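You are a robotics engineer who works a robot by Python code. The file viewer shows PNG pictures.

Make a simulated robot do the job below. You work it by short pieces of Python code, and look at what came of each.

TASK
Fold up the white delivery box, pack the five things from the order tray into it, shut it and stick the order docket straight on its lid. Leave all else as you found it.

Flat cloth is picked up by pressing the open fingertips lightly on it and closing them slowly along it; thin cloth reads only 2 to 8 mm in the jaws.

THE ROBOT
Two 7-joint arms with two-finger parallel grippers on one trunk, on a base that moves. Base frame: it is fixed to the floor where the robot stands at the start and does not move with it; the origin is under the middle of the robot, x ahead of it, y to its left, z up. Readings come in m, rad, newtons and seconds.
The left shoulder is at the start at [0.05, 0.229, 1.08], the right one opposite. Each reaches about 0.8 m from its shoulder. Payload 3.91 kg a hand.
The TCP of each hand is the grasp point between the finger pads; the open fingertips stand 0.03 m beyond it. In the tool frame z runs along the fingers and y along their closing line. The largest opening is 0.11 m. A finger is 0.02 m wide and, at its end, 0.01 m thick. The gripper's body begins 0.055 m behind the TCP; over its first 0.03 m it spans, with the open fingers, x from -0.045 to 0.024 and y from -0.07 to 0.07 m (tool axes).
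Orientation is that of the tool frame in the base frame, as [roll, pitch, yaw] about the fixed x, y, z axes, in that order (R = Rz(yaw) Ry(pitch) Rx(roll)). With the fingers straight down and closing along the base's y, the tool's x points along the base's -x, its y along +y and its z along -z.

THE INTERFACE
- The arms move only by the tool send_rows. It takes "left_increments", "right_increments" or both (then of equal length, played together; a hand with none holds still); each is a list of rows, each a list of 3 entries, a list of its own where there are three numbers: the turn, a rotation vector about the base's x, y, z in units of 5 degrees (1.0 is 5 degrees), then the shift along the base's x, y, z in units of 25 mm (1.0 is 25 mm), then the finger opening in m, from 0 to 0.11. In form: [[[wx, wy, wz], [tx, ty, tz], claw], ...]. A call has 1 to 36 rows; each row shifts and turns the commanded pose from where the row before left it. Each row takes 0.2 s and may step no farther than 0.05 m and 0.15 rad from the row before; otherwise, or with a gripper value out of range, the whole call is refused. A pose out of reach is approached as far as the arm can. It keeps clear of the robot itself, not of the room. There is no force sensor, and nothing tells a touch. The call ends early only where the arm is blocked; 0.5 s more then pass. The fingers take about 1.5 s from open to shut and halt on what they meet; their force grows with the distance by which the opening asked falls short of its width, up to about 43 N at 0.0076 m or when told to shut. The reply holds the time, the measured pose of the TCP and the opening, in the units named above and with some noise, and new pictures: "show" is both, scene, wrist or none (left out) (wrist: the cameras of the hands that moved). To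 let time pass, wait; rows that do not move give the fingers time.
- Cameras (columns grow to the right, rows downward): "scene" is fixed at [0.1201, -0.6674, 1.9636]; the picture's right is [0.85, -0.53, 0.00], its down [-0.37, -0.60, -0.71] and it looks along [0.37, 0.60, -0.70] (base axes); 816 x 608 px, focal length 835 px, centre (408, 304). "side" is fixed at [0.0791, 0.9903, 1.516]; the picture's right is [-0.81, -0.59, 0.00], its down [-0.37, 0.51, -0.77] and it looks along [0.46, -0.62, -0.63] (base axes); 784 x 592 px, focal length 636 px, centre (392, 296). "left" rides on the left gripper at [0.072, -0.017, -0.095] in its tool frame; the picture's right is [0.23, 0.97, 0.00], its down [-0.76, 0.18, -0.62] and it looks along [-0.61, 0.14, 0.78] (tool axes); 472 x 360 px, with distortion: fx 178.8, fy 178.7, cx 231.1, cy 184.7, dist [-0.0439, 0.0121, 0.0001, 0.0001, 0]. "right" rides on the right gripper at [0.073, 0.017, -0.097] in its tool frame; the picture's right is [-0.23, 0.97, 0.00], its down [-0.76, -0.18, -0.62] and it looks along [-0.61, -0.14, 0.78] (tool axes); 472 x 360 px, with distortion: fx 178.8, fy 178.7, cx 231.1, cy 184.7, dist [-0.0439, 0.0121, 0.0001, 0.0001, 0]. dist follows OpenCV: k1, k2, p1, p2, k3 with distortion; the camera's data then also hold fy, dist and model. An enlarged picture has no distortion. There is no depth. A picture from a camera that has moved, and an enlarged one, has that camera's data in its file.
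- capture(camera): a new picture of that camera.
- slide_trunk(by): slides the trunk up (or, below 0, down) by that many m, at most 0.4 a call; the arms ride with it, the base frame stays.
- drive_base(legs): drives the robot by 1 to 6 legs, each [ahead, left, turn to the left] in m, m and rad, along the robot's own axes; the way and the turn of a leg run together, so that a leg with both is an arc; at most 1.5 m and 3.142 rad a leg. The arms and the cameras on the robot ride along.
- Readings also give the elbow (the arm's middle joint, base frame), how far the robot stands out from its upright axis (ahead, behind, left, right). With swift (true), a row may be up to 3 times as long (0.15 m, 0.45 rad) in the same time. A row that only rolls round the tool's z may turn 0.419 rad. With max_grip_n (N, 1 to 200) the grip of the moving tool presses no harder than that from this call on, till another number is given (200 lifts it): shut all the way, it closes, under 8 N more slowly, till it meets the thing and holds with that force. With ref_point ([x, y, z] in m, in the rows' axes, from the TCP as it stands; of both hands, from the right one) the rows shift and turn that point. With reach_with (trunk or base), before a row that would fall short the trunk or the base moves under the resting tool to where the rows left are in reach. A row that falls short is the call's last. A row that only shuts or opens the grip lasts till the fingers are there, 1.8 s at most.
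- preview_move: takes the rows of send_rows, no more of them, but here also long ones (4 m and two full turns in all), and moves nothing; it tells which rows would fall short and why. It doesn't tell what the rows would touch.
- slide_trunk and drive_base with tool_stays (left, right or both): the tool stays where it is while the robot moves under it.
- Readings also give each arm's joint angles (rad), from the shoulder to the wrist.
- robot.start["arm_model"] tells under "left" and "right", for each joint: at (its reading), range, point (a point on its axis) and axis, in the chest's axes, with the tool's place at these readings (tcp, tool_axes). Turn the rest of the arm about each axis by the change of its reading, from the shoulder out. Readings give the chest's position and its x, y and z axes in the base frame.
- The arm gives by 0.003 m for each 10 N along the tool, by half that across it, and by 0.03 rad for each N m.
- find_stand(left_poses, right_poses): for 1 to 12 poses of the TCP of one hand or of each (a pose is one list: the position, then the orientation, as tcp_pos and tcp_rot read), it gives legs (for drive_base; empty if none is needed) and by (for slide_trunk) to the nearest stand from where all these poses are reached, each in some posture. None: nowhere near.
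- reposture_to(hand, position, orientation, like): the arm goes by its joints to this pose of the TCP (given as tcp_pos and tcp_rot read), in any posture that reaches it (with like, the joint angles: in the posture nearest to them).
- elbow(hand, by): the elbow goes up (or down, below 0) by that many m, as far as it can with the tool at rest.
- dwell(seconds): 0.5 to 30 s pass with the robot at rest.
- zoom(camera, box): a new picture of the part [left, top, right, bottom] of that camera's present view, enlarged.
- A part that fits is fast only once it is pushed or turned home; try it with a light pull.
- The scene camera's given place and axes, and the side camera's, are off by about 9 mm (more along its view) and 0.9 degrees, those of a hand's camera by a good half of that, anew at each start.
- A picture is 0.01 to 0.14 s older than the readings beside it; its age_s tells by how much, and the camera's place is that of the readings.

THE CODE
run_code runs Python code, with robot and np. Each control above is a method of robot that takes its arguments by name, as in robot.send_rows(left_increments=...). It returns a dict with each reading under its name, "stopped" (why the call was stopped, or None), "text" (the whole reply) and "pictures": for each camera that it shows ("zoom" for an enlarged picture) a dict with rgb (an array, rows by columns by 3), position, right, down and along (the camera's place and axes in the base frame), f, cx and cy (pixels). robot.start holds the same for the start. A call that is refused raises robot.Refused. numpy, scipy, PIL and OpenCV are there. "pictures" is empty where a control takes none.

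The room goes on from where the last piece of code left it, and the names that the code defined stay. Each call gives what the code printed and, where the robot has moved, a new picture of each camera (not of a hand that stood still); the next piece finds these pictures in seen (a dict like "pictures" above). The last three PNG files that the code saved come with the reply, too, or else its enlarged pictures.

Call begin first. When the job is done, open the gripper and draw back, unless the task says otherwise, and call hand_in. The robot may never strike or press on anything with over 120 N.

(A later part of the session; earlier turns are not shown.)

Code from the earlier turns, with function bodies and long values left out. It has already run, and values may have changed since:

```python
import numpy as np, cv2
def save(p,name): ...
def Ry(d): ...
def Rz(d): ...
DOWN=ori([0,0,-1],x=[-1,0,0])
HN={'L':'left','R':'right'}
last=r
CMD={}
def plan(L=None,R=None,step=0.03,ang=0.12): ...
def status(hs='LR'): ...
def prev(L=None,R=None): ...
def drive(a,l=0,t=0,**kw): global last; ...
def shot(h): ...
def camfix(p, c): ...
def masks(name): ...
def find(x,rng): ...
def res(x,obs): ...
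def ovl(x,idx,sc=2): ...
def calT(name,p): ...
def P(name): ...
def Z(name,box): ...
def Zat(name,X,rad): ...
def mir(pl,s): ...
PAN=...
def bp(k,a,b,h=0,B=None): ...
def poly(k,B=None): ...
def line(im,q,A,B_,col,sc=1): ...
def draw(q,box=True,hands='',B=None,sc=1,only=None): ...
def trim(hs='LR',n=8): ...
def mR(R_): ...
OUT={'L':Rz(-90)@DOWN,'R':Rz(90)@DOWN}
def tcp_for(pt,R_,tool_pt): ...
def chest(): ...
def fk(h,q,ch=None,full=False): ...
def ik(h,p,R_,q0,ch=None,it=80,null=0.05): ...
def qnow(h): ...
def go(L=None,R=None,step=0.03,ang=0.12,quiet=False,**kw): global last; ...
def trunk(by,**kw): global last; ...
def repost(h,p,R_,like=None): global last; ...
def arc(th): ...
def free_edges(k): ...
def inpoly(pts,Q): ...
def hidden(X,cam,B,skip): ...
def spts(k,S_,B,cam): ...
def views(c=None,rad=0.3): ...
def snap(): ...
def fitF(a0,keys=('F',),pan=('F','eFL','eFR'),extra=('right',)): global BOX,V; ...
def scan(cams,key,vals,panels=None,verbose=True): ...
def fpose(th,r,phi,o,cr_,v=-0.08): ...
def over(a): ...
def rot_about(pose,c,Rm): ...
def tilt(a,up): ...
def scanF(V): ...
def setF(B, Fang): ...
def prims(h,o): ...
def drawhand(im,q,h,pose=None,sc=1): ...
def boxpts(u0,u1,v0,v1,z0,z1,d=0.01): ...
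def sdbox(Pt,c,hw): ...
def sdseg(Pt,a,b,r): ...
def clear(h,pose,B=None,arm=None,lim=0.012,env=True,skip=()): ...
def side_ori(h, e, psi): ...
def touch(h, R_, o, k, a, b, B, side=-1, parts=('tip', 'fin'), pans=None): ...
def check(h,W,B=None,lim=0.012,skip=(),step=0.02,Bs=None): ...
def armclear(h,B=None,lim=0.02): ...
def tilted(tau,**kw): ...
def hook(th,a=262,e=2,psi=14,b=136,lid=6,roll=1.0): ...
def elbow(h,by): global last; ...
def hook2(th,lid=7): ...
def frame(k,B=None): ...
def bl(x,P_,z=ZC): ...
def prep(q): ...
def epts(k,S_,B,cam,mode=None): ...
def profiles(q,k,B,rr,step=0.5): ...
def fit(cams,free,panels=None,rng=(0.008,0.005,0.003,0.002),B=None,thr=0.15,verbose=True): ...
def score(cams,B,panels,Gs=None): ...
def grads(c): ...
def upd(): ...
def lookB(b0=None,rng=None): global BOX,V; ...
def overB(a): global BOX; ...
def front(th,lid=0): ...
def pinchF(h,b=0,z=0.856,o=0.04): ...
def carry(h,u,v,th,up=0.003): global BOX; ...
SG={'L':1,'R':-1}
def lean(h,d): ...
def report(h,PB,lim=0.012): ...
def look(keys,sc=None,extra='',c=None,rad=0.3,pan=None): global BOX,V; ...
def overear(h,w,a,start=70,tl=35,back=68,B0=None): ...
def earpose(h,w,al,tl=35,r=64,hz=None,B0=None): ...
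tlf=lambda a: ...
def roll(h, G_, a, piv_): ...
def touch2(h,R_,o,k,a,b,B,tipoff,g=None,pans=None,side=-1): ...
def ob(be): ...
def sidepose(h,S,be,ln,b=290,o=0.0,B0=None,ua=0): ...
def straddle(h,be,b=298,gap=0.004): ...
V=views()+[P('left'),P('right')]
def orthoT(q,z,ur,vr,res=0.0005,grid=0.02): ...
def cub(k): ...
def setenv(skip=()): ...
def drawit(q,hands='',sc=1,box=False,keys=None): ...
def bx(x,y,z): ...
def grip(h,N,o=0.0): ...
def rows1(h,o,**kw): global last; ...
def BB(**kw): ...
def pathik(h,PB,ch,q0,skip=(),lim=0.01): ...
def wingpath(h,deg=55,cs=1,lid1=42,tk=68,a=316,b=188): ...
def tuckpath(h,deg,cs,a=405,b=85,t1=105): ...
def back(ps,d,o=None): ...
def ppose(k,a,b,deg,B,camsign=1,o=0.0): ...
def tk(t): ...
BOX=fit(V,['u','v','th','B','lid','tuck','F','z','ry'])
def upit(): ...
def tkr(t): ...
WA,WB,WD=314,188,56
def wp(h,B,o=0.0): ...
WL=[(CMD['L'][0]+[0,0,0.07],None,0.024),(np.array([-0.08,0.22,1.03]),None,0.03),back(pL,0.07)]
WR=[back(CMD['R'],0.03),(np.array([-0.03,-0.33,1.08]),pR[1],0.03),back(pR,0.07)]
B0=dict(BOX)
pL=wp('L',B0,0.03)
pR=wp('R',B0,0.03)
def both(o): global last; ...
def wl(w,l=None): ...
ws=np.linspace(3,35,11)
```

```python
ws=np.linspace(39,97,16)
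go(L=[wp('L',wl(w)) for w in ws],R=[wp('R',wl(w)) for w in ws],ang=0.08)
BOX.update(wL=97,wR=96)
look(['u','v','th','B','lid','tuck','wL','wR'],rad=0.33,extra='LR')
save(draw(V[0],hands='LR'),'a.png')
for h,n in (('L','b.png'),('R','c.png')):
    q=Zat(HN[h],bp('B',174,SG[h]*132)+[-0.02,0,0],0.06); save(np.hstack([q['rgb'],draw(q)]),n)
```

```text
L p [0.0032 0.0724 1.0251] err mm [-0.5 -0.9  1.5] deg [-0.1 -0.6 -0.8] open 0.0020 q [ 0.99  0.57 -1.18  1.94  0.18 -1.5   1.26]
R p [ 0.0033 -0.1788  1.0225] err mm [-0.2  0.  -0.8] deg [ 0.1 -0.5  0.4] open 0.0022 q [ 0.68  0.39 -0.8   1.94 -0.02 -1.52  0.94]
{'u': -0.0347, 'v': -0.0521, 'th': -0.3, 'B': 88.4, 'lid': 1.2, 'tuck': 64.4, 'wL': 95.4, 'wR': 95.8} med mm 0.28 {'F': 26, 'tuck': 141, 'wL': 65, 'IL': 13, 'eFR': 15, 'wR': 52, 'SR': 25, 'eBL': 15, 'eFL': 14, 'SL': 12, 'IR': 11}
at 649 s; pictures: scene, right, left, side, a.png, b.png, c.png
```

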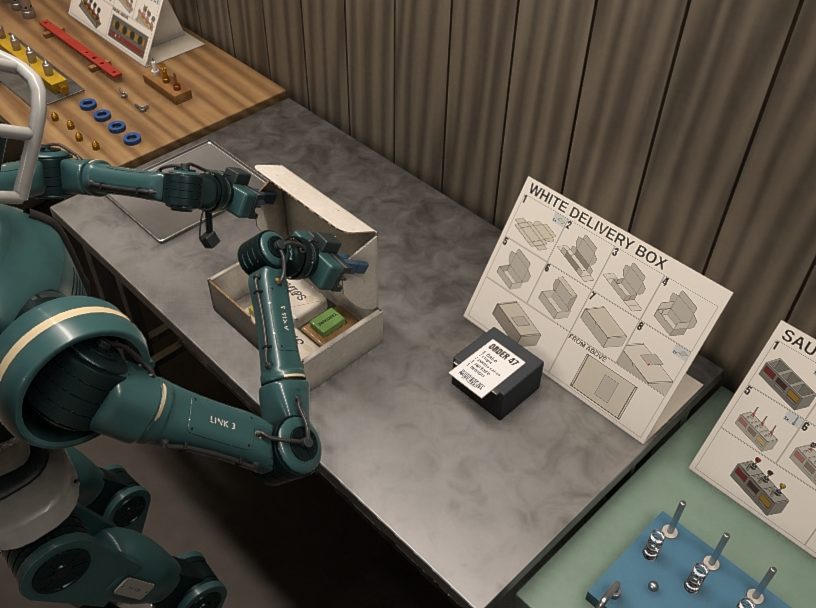

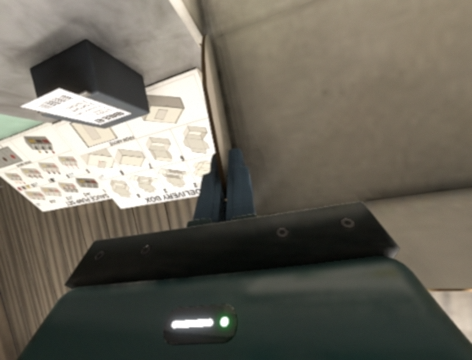

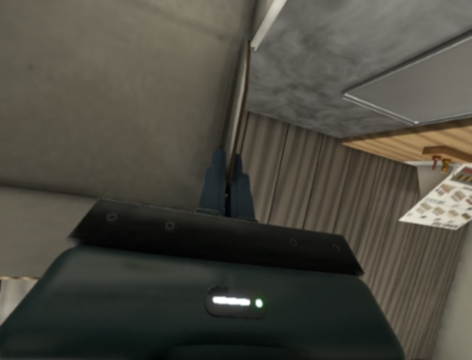

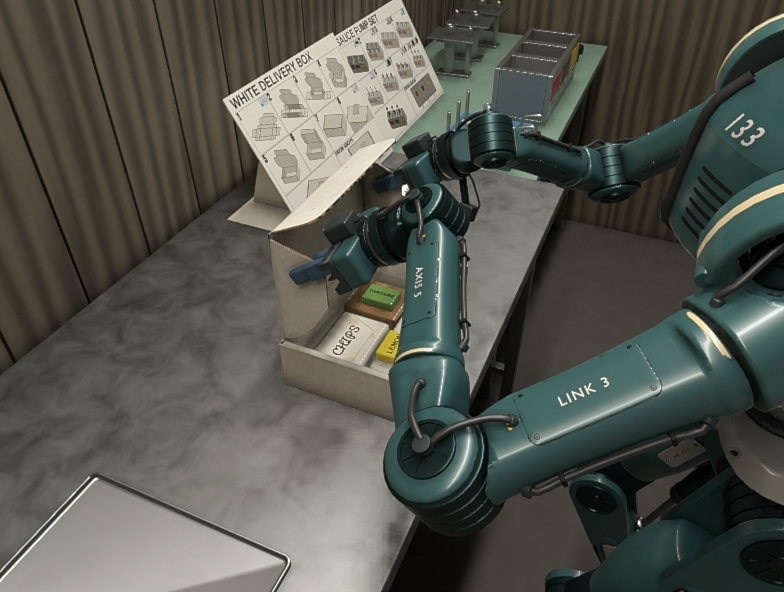

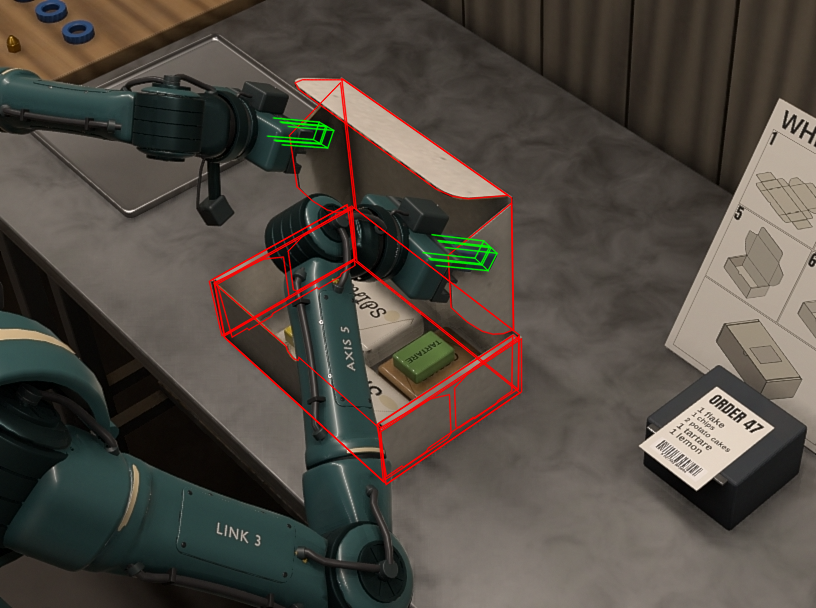

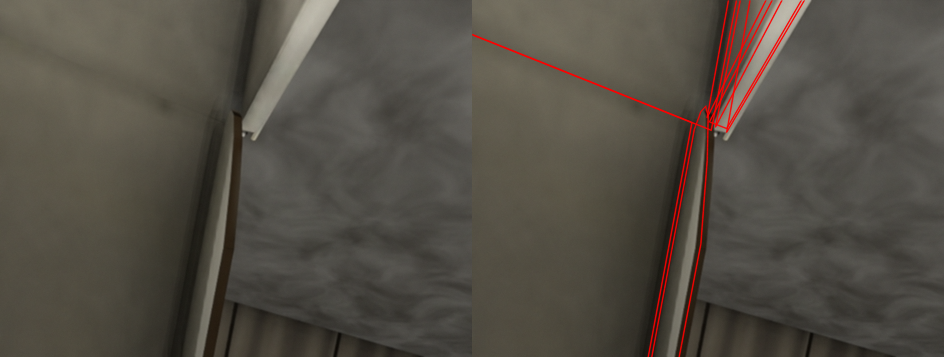

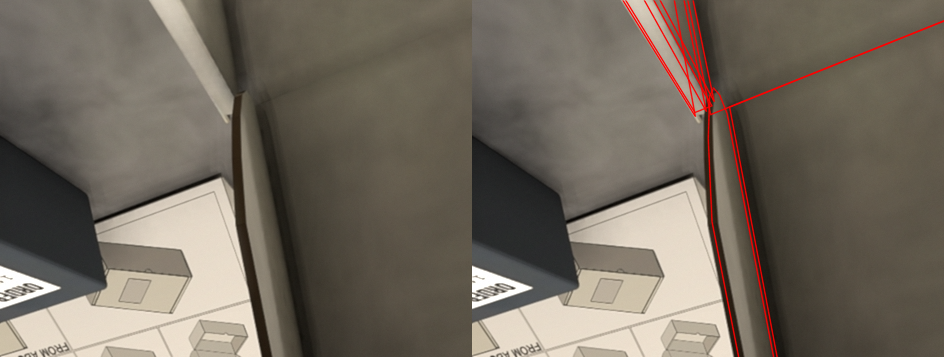

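```python
ls=np.linspace(2.5,22,10)
go(L=[wp('L',wl(97,l)) for l in ls],R=[wp('R',wl(97,l)) for l in ls],ang=0.05)
BOX.update(lid=22)
look(['u','v','th','B','lid','tuck','wL','wR','SL','SR'],rad=0.3)
save(np.hstack([V[0]['rgb']]),'a.png'); save(V[1]['rgb'],'b.png')
ims=[]
for h in 'LR':
    q=Zat(HN[h],bp('B',174,SG[h]*132)+[-0.03,0,0],0.06); ims.append(q['rgb'])
save(np.hstack(ims),'c.png')
```

```text
L p [-0.045   0.0738  0.9946] err mm [-1.5  0.4  0.6] deg [-0.  -0.2 -0.4] open 0.0020 q [ 0.79  0.64 -1.36  2.06 -0.44 -1.46  1.55]
R p [-0.0448 -0.1786  0.9944] err mm [-1.1  0.1  0.8] deg [-0.2 -0.2  0.6] open 0.0022 q [ 0.43  0.51 -0.96  2.06 -0.57 -1.28  1.25]
{'u': -0.0349, 'v': -0.0527, 'th': -0.4, 'B': 88.8, 'lid': 22.3, 'tuck': 64.1, 'wL': 96.0, 'wR': 96.7, 'SL': 86.8, 'SR': 90.6} med mm 0.26 {'F': 58, 'tuck': 108, 'wL': 57, 'SL': 25, 'IL': 17, 'eBR': 15, 'eFR': 13, 'wR': 48, 'SR': 33, 'IR': 14, 'eFL': 14}
at 651 s; pictures: scene, right, left, side, a.png, b.png, c.png
```

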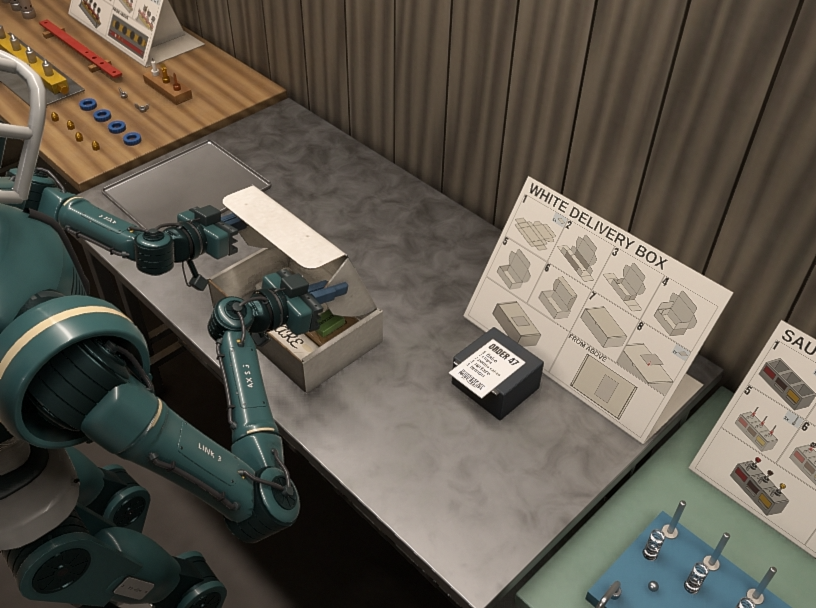

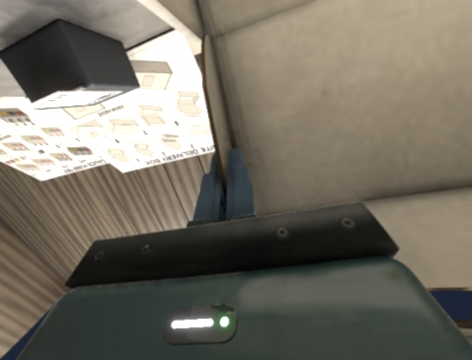

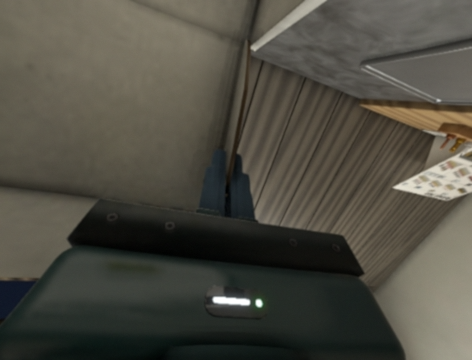

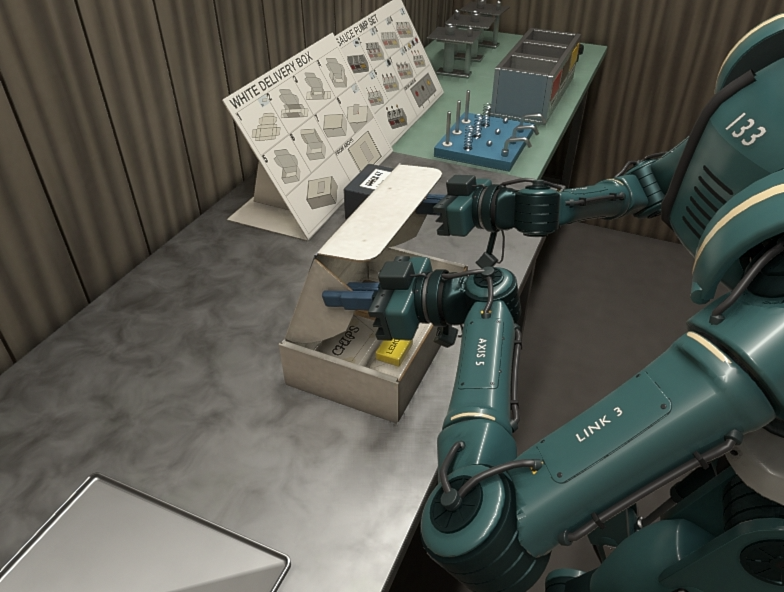

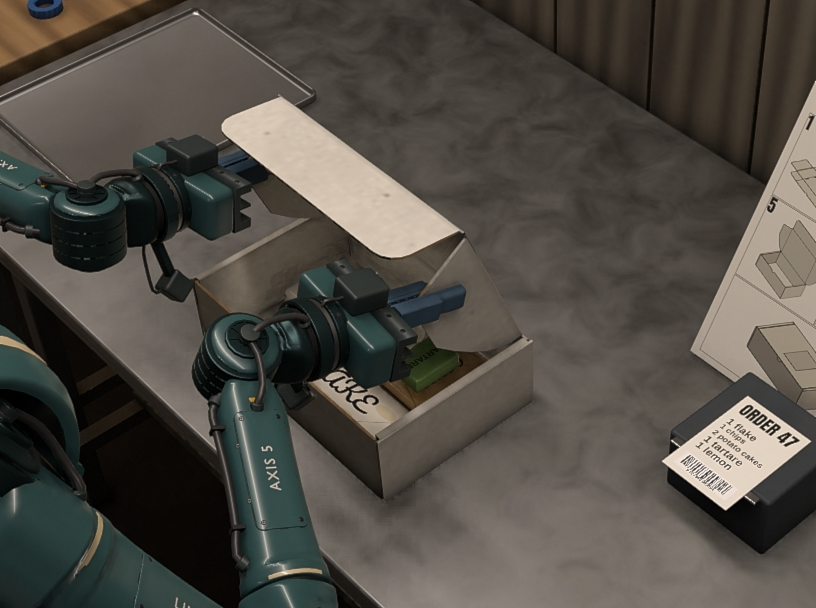

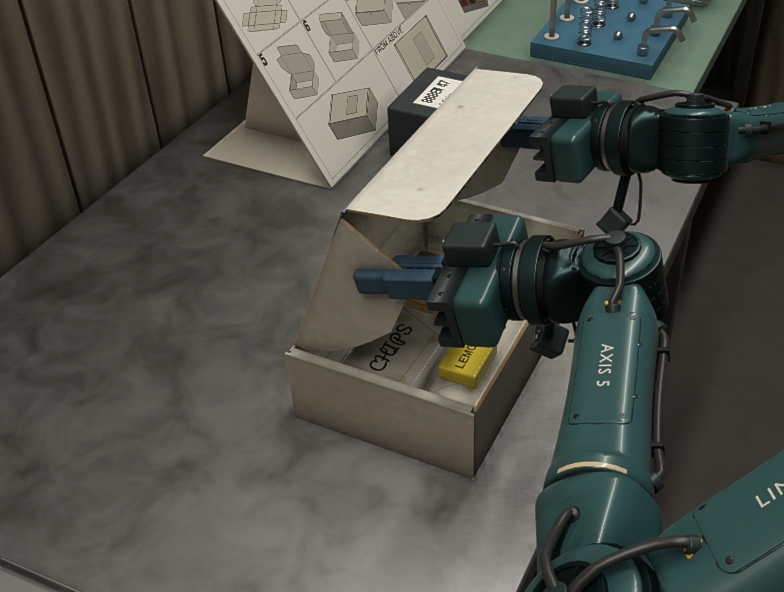

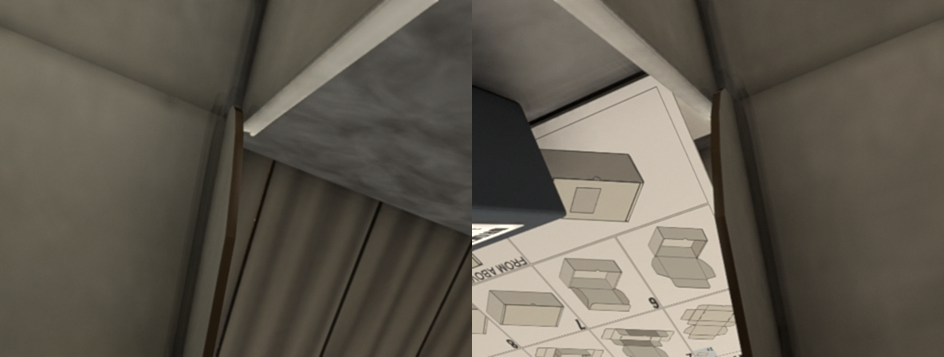

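```python
BOX.update(SL=89,SR=89.2); upit()
for l in (40,43,45,47):
    B=wl(96,l); print(l,clear('L',wp('L',B,0.003),B,lim=0.025,skip=('wL',)))
    print('   open',clear('L',wp('L',wl(92,l),0.016),wl(90,l),lim=0.012,skip=('wL',)))
ls=np.linspace(25,45,9)
go(L=[wp('L',wl(96.5,l)) for l in ls],R=[wp('R',wl(96.5,l)) for l in ls],ang=0.05)
BOX.update(lid=45)
look(['u','v','th','B','lid','tuck','wL','wR'],rad=0.25)
save(np.hstack([V[0]['rgb']]),'a.png'); save(V[1]['rgb'],'b.png')
```

```text
40 {'F:cam': 21.2, 'lid:tip': 23.7, 'tuck:bump': 8.1}
   open {'tuck:bump': 11.3}
43 {'F:cam': 19.0, 'lid:tip': 23.7, 'tuck:bump': 8.1}
   open {'tuck:bump': 11.3}
45 {'F:cam': 17.2, 'lid:tip': 23.7, 'tuck:bump': 8.1, 'table:cam': 24.4}
   open {'tuck:bump': 11.3}
47 {'F:rail': 20.6, 'F:cam': 15.2, 'lid:tip': 23.7, 'tuck:bump': 8.1, 'eFL:rail': 21.9, 'SL:rail': 19.9, 'spL:rail': 19.9, 'IL:rail': 21.3, 'table:cam': 16.0}
   open {'tuck:bump': 11.3}
L p [-0.0773  0.0744  0.9444] err mm [ 1.1  0.4 -1. ] deg [ 0.  -0.4 -0.3] open 0.0020 q [ 0.64  0.59 -1.55  1.83 -1.1  -1.49  1.92]
R p [-0.0782 -0.1779  0.945 ] err mm [ 0.4  1.2 -0. ] deg [-0.4 -0.5  0.3] open 0.0022 q [ 0.28  0.52 -1.1   1.83 -1.32 -1.18  1.81]
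{'u': -0.0328, 'v': -0.0515, 'th': -0.6, 'B': 88.9, 'lid': 45.9, 'tuck': 60.2, 'wL': 98.3, 'wR': 96.9} med mm 0.22 {'F': 35, 'tuck': 126, 'IL': 8, 'eFR': 21, 'wR': 20, 'SR': 34, 'IR': 3, 'eBL': 9, 'eFL': 12, 'wL': 27, 'SL': 22}
at 653 s; pictures: scene, right, left, side, a.png, b.png
```

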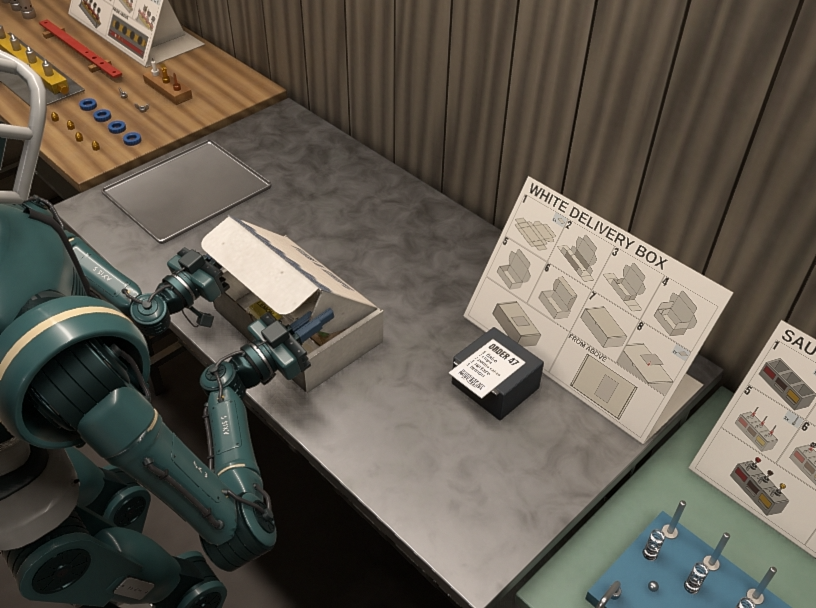

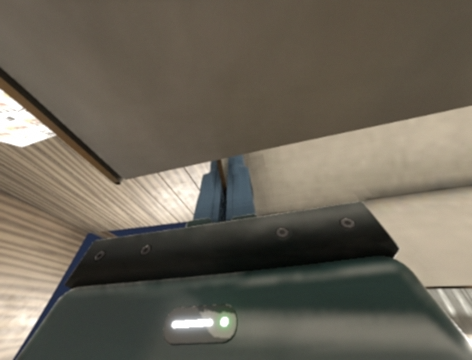

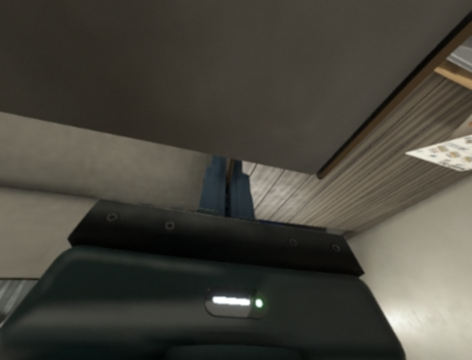

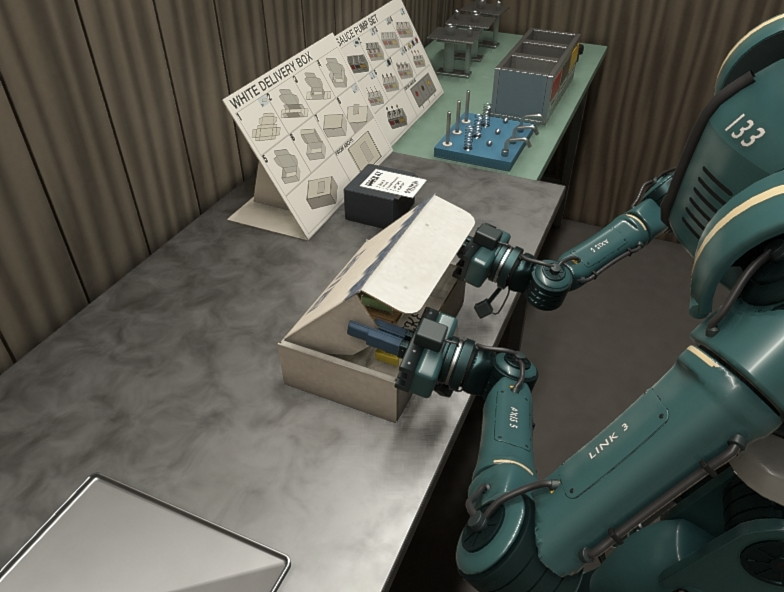

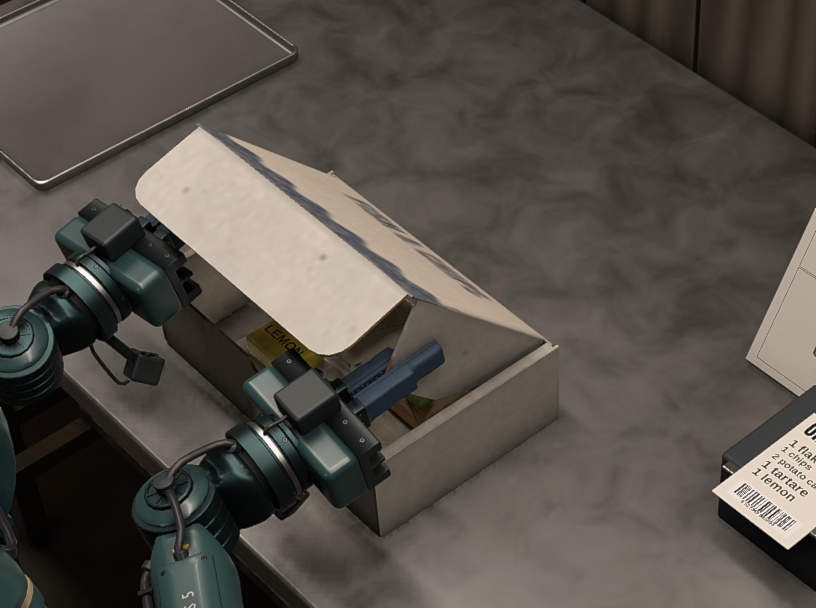

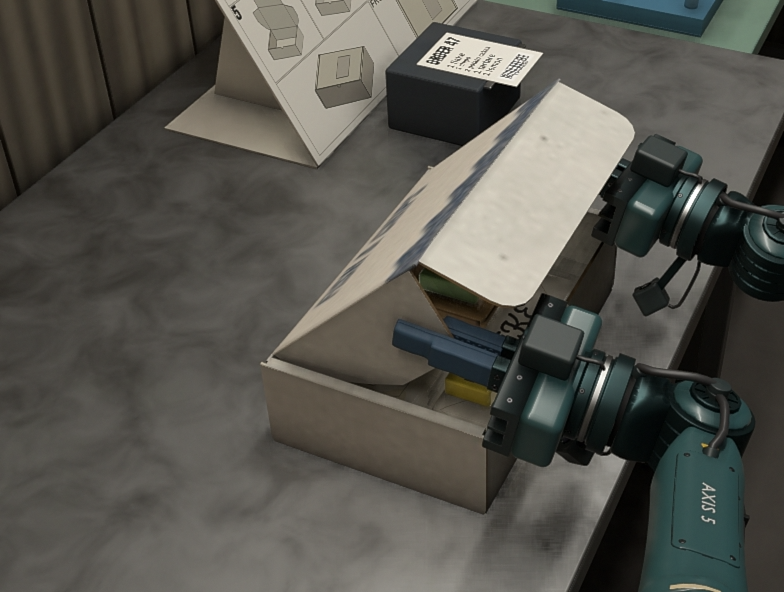

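```python
go(L=[wp('L',wl(96,47.3))],R=[wp('R',wl(96,47.3))],ang=0.03)
go(R=[wp('R',wl(w,47.3)) for w in (94,92,91)],ang=0.03)
p_=wp('R',wl(91,47.3))
go(R=[(p_[0],p_[1],0.008),(p_[0],p_[1],0.016),(p_[0],p_[1],0.018)])
BOX.update(lid=48,wR=90,wL=96,tuck=62)
look(['u','v','th','B','lid','tuck','wL','wR'],rad=0.25)
save(V[0]['rgb'],'a.png')
WR=[(p_[0]+[-0.075,0,0.004],p_[1],0.018),(np.array([-0.19,-0.27,0.99]),),(np.array([-0.16,-0.33,1.06]),DOWN,0.0),(np.array([-0.06,-0.25,1.09]),OUT['R']),(np.array([-0.045,-0.128,1.07]),)]
check('R',WR,lim=0.015)
```

```text
L p [-0.0799  0.0738  0.9414] err mm [ 0.9 -0.6  1.6] deg [ 0.4 -0.2 -0.7] open 0.0020 q [ 0.63  0.59 -1.56  1.8  -1.16 -1.49  1.96]
R p [-0.0806 -0.1797  0.9404] err mm [ 0.4 -0.1  1. ] deg [-0.5 -0.1  0.5] open 0.0022 q [ 0.27  0.52 -1.12  1.79 -1.38 -1.19  1.86]
R p [-0.0813 -0.1843  0.9393] err mm [-0.2  0.1  0. ] deg [-0.4 -0.1  0.4] open 0.0022 q [ 0.28  0.58 -1.13  1.81 -1.39 -1.13  1.86]
R p [-0.0814 -0.1853  0.9396] err mm [-0.3 -0.9  0.3] deg [ 0.2 -0.2  0.4] open 0.0185 q [ 0.28  0.58 -1.13  1.81 -1.39 -1.13  1.88]
{'u': -0.0327, 'v': -0.0516, 'th': -0.7, 'B': 89.0, 'lid': 47.9, 'tuck': 60.4, 'wL': 97.8, 'wR': 88.6} med mm 0.22 {'F': 40, 'tuck': 126, 'IL': 3, 'eFR': 16, 'wR': 11, 'SR': 28, 'eBL': 9, 'eFL': 13, 'wL': 22, 'SL': 22, 'IR': 2}
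R ik err 0.0713 margin 0.00 q [ 1.55  0.38 -1.41  1.45  1.54 -1.73 -0.5 ] elbow [-0.206 -0.378  1.214] {'wR:tip': 6.2, 'wR:fin': 6.0, 'table:cam': 14.5}
at 657 s; pictures: scene, right, left, side, a.png
```

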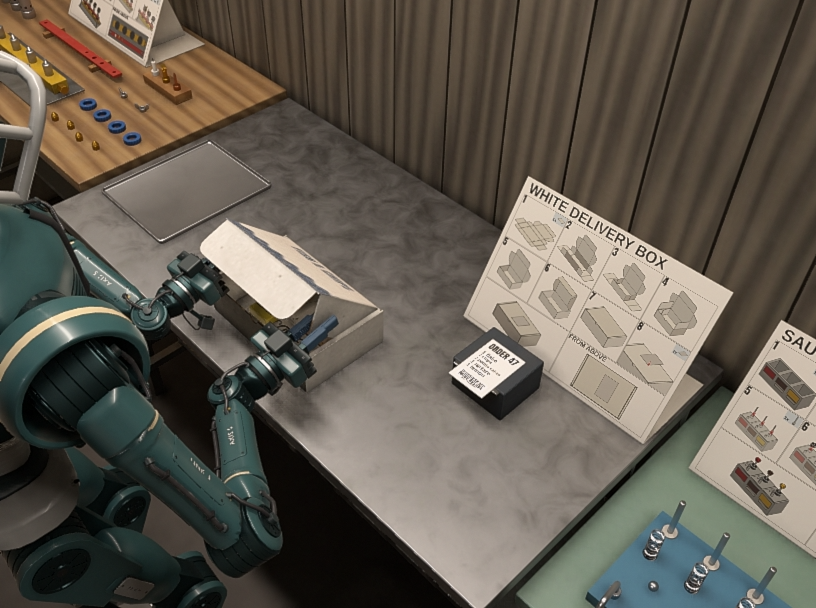

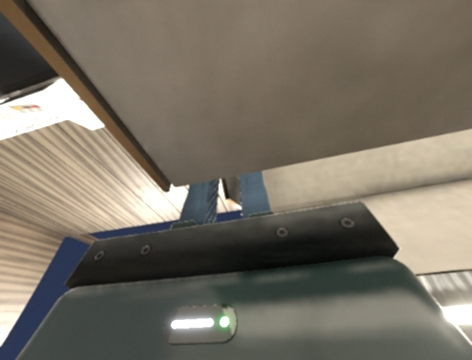

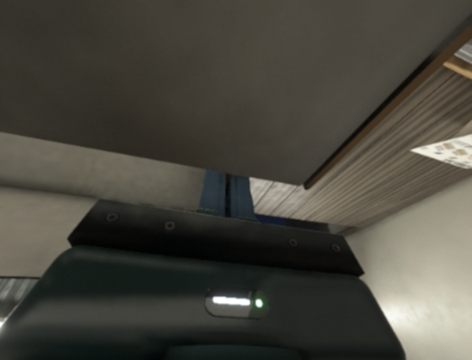

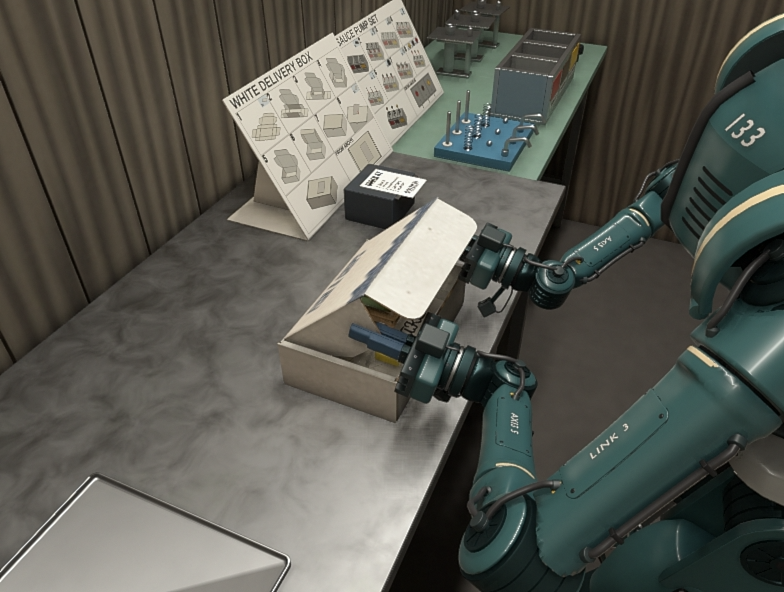

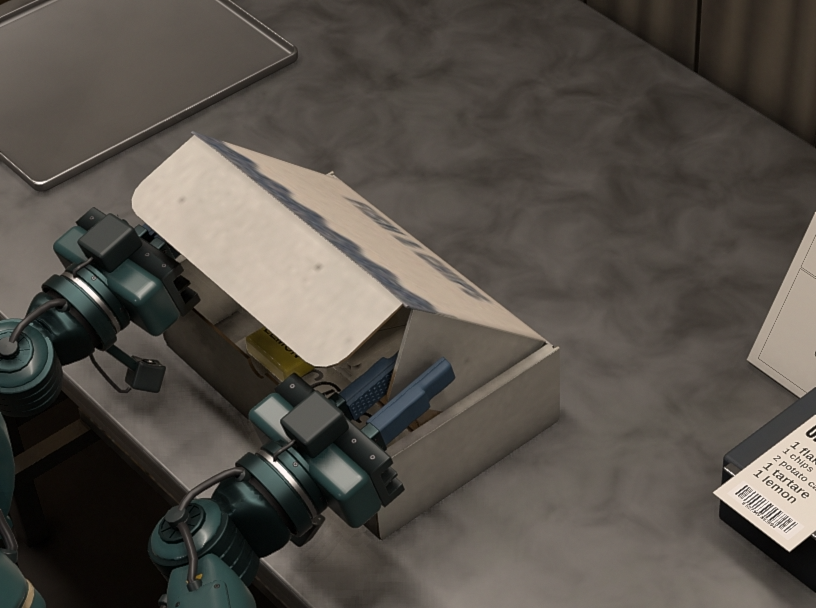

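```python
Ra=wp('R',wl(50,20))[1]; Rb=wp('R',wl(15,0))[1]
WR=[(p_[0]+[-0.075,0,0.004],p_[1],0.018),(np.array([-0.165,-0.24,0.975]),wp('R',wl(80,40))[1]),(np.array([-0.11,-0.29,1.02]),Ra,0.0),(np.array([-0.06,-0.27,1.07]),Rb),(np.array([-0.045,-0.128,1.07]),OUT['R'])]
check('R',WR,lim=0.025)
prev(R=WR[:3])
```

```text
R ik err 0.4127 margin 0.00 q [ 2.18  0.18 -2.35  1.45 -0.82  1.12  2.41] elbow [-0.24  -0.324  1.379] {'wR:tip': 6.2, 'wR:fin': 6.0, 'table:cam': 14.5, 'tuck:tip': 20.0}
every row is in reach
at 657 s; pictures: scene, side
```

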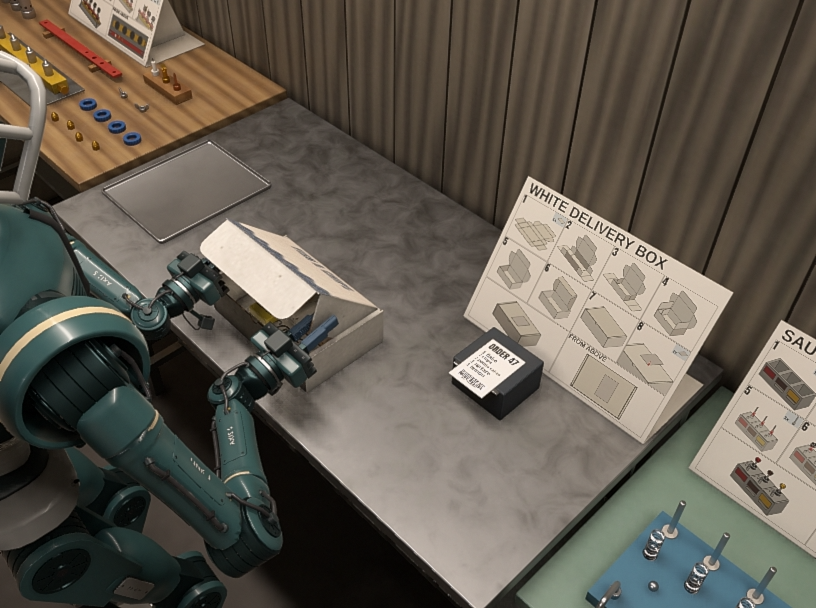

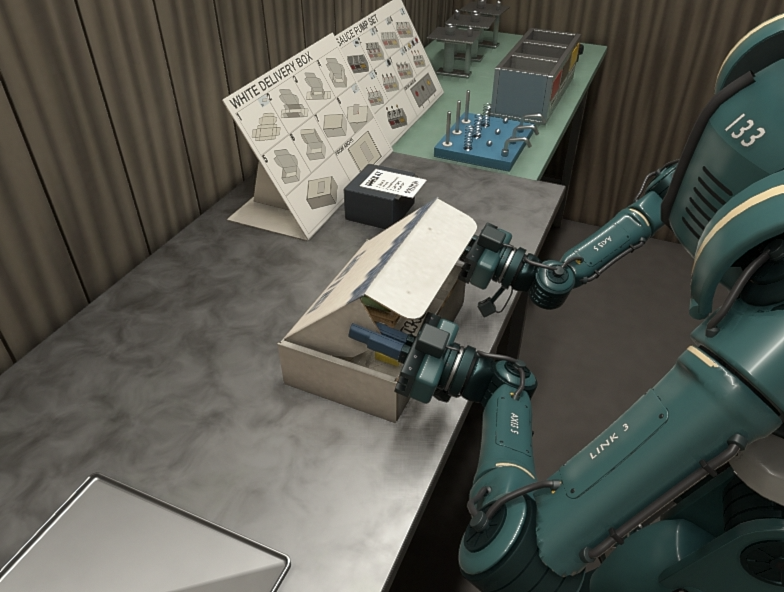

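```python
def trace(h,W,step=0.02,every=4):
    rows,poses=plan(**{h:W},step=step,ang=0.12); q=qnow(h)
    for i,ps in enumerate(poses[h]):
        q,e,mg,pts=ik(h,ps[0],ps[1],q,it=20,null=0.05)
        if i%every==0 or i==len(poses[h])-1: print(i,np.round(ps[0],3),'e %.3f mg %.2f'%(e,mg),np.round(q,2))
Rp=lambda d: Ry(-d)@DOWN   # fingers lean forward by d degrees
print(Rp(45)[:,2])
WR=[(p_[0]+[-0.075,0,0.004],p_[1],0.018),(np.array([-0.16,-0.24,0.975]),Rp(80)),(np.array([-0.10,-0.26,1.02]),Rp(45),0.0),(np.array([-0.06,-0.23,1.06]),Rz(45)@Rp(15)),(np.array([-0.045,-0.128,1.07]),OUT['R'])]
trace('R',WR); check('R',WR,lim=0.025)
prev(R=WR)
```

```text
[ 0.7071  0.     -0.7071]
0 [-0.1   -0.184  0.94 ] e 0.000 mg 0.65 [ 0.25  0.59 -1.14  1.86 -1.4  -1.16  1.84]
4 [-0.157 -0.198  0.951] e 0.000 mg 0.41 [ 0.12  0.71 -1.15  2.1  -1.34 -1.22  1.72]
8 [-0.15  -0.243  0.982] e 0.000 mg 0.08 [ 0.2   0.93 -0.98  2.43 -0.6  -1.25  1.38]
12 [-0.11  -0.257  1.012] e 0.000 mg 0.11 [ 0.54  0.91 -0.8   2.4   0.28 -1.48  1.08]
16 [-0.085 -0.249  1.035] e 0.000 mg 0.32 [ 0.8   0.86 -0.75  2.2   0.84 -1.57  0.67]
20 [-0.065 -0.234  1.055] e 0.000 mg 0.32 [ 1.07  0.76 -0.86  1.9   1.21 -1.69  0.24]
24 [-0.054 -0.186  1.064] e 0.000 mg 0.29 [ 1.36  0.61 -1.16  1.68  1.41 -1.72 -0.12]
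28 [-0.045 -0.128  1.07 ] e 0.000 mg 0.30 [ 1.57  0.38 -1.43  1.45  1.55 -1.71 -0.5 ]
R ik err 0.0000 margin 0.06 q [ 1.43  0.35 -1.22  1.45  1.39 -1.85 -0.52] elbow [-0.205 -0.37   1.18 ] {'wR:tip': 6.2, 'wR:fin': 6.0, 'table:cam': 14.5, 'tuck:tip': 21.8}
every row is in reach
at 657 s; pictures: scene, side
```

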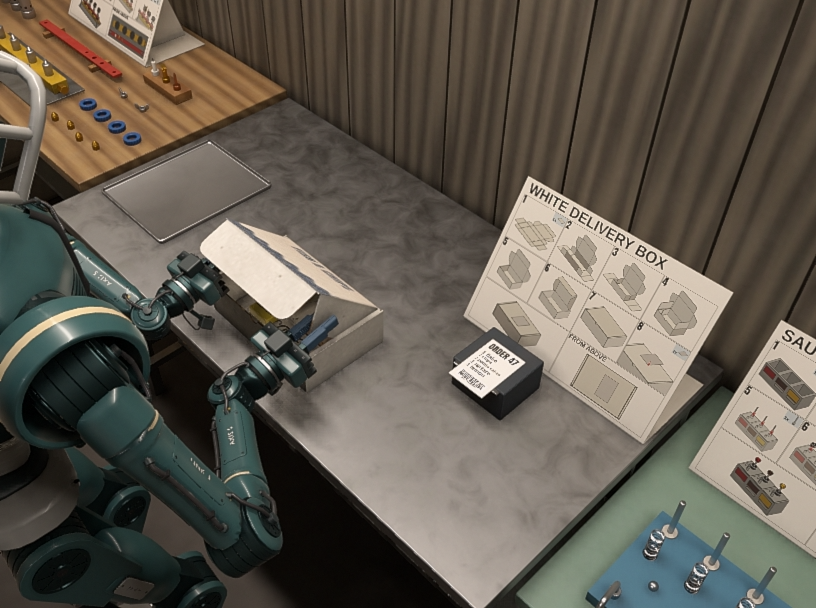

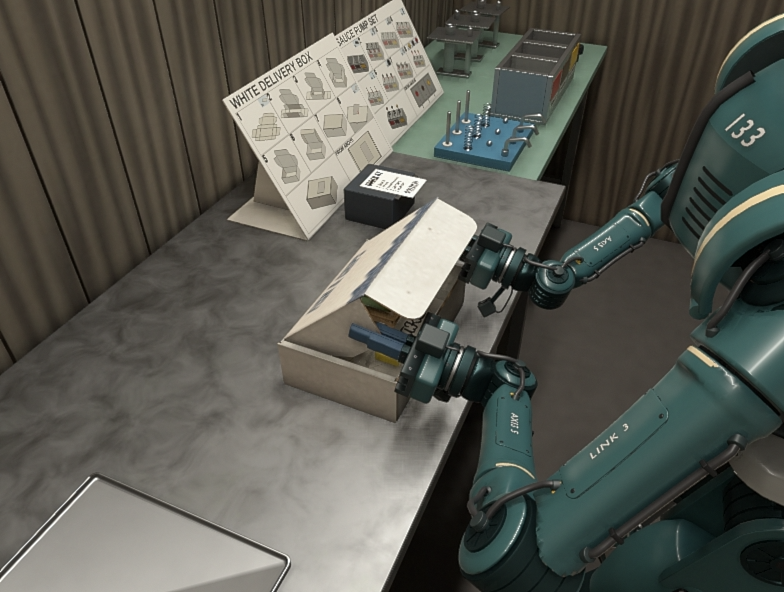

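```python
WR=[(p_[0]+[-0.07,0,0.004],p_[1],0.018),(np.array([-0.15,-0.275,0.958]),),(np.array([-0.07,-0.285,0.98]),Rp(78)),(np.array([-0.04,-0.275,1.02]),Rp(45),0.0),(np.array([-0.04,-0.23,1.06]),Rz(45)@Rp(15)),(np.array([-0.045,-0.128,1.06]),OUT['R'])]
check('R',WR,lim=0.025)
go(R=WR[:1],step=0.012)
go(R=WR[1:],step=0.025)
trim('R',4)
look(['u','v','th','B','lid','tuck','wL','wR'],rad=0.25,extra='R')
save(draw(V[0],hands='R'),'a.png'); save(draw(V[1],hands='R'),'b.png'); save(draw(V[2],hands='R',sc=2),'c.png')
```

```text
R ik err 0.0000 margin 0.20 q [ 1.44  0.36 -1.27  1.46  1.42 -1.81 -0.51] elbow [-0.206 -0.373  1.183] {'wR:tip': 6.2, 'wR:fin': 6.0, 'table:cam': 14.5}
R p [-0.1531 -0.1853  0.9409] err mm [-1.9 -0.9 -2.4] deg [ 0.2 -0.2  0.4] open 0.0185 q [ 0.15  0.65 -1.18  1.97 -1.49 -1.24  1.83]
R p [-0.0451 -0.1274  1.058 ] err mm [-0.1  0.6 -2. ] deg [ 0.1  0.  -0. ] open 0.0000 q [ 1.43  0.36 -1.27  1.46  1.4  -1.8  -0.51]
trim R [ 1.2 -0.1 -0.6] [ 0.2  -0.   -0.18] sd [0.6 0.4 0.1]
{'u': -0.0326, 'v': -0.0518, 'th': -0.6, 'B': 89.7, 'lid': 46.9, 'tuck': 62.9, 'wL': 97.5, 'wR': 86.3} med mm 0.24 {'F': 43, 'tuck': 147, 'IL': 4, 'eFR': 35, 'SR': 65, 'IR': 6, 'eBL': 9, 'eFL': 12, 'wL': 21, 'SL': 21, 'eBR': 14, 'wR': 26}
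at 667 s; pictures: scene, right, side, a.png, b.png, c.png
```

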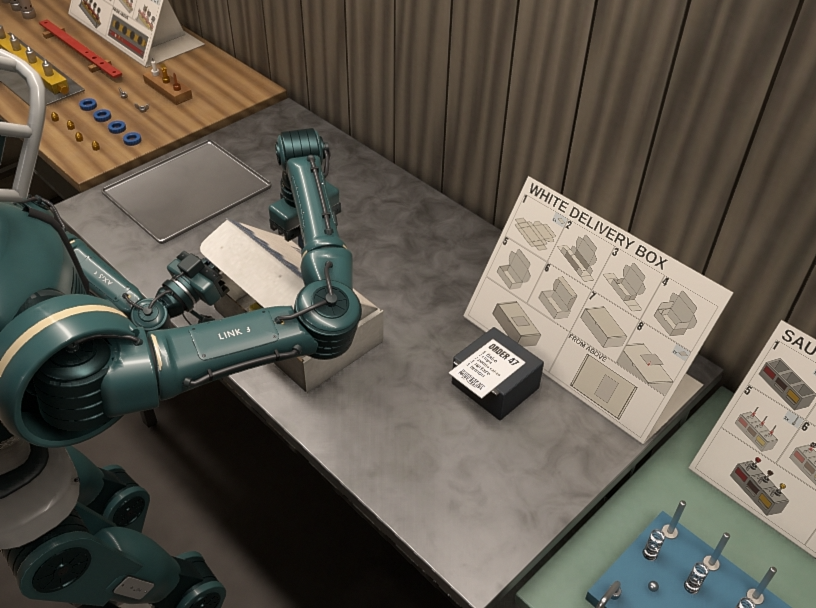

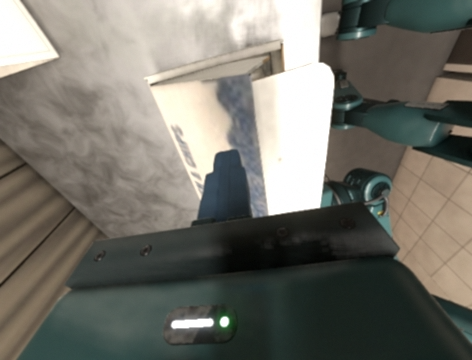

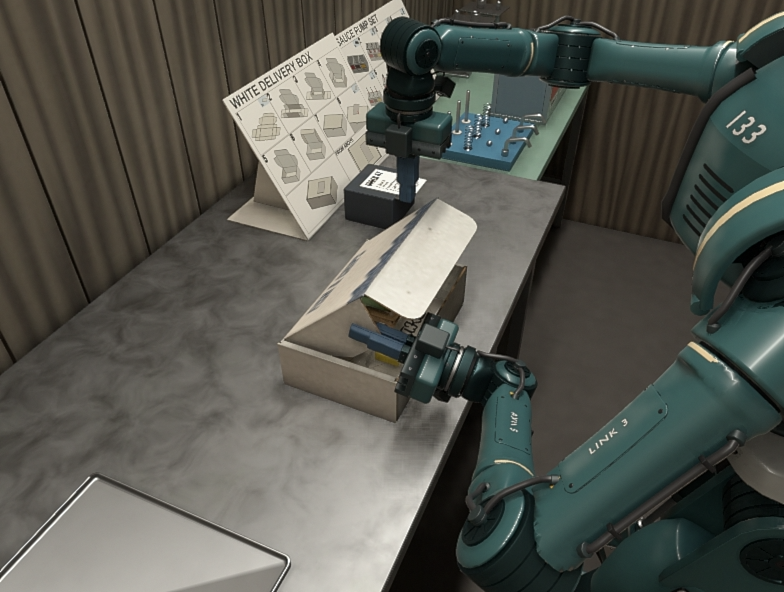

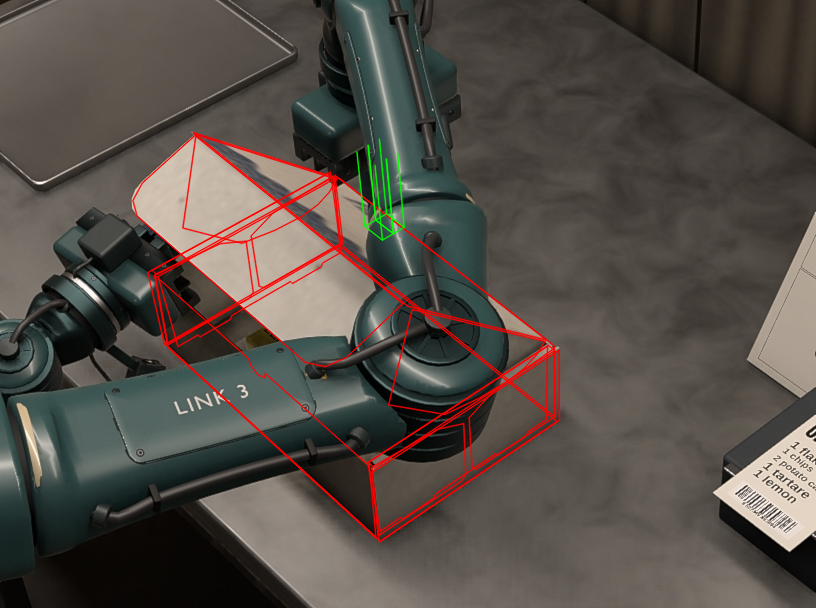

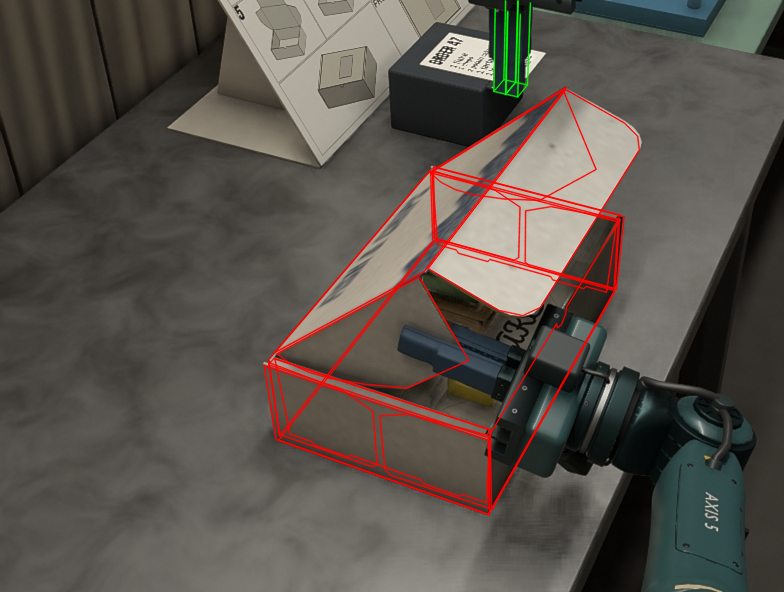

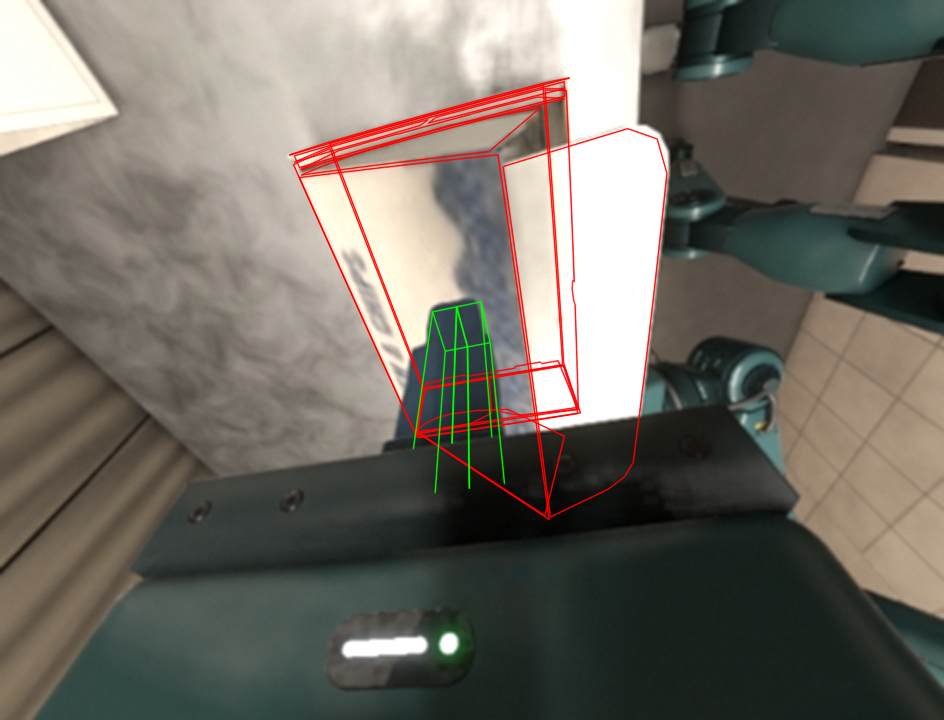

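```python
q=Zat('right',bx(0.0,-0.135,0.89),0.075); save(cv2.resize(q['rgb'],None,fx=2,fy=2,interpolation=cv2.INTER_CUBIC),'a.png')
save(draw(q,sc=2),'b.png')
q=Zat('side',bx(0.0,0.135,0.89),0.07); save(q['rgb'],'c.png')
Bf=fit([P('right'),Zat('right',bx(0.0,-0.135,0.89),0.075)],['wR','SR','IR'],panels=['wR','SR','spR','IR'])
print(bp('wR',252.5,-207,-1.5),bp('IR',0,-236,-1.5),bp('IR',0,-236,1.5)); print(PAN['IR'],PAN['spR'],PAN['SR'])
```

```text
{'wR': 86.5, 'SR': 90.7, 'IR': 91.2} med mm 0.67 {'wR': 40, 'SR': 57}
[-0.0503 -0.1909  0.8834] [-0.034  -0.1865  0.8811] [-0.034  -0.1895  0.8812]
('spR', (0, -233.6), (-1, 0, 0), [(-89.5, -233.6), (89.5, -233.6), (86, -316), (66, -316), (64, -319.3), (33, -319.3), (31, -316), (-31, -316), (-33, -319.3), (-64, -319.3), (-66, -316), (-86, -316)]) ('SR', (0, -226.3), (-1, 0, 0), [(-89.5, -226.3), (89.5, -226.3), (89.5, -233.6), (-89.5, -233.6)]) ('base', (0, -144), (-1, 0, 0), [(-93, -144), (93, -144), (93, -226.3), (-93, -226.3)])
at 667 s; pictures: a.png, b.png, c.png
```

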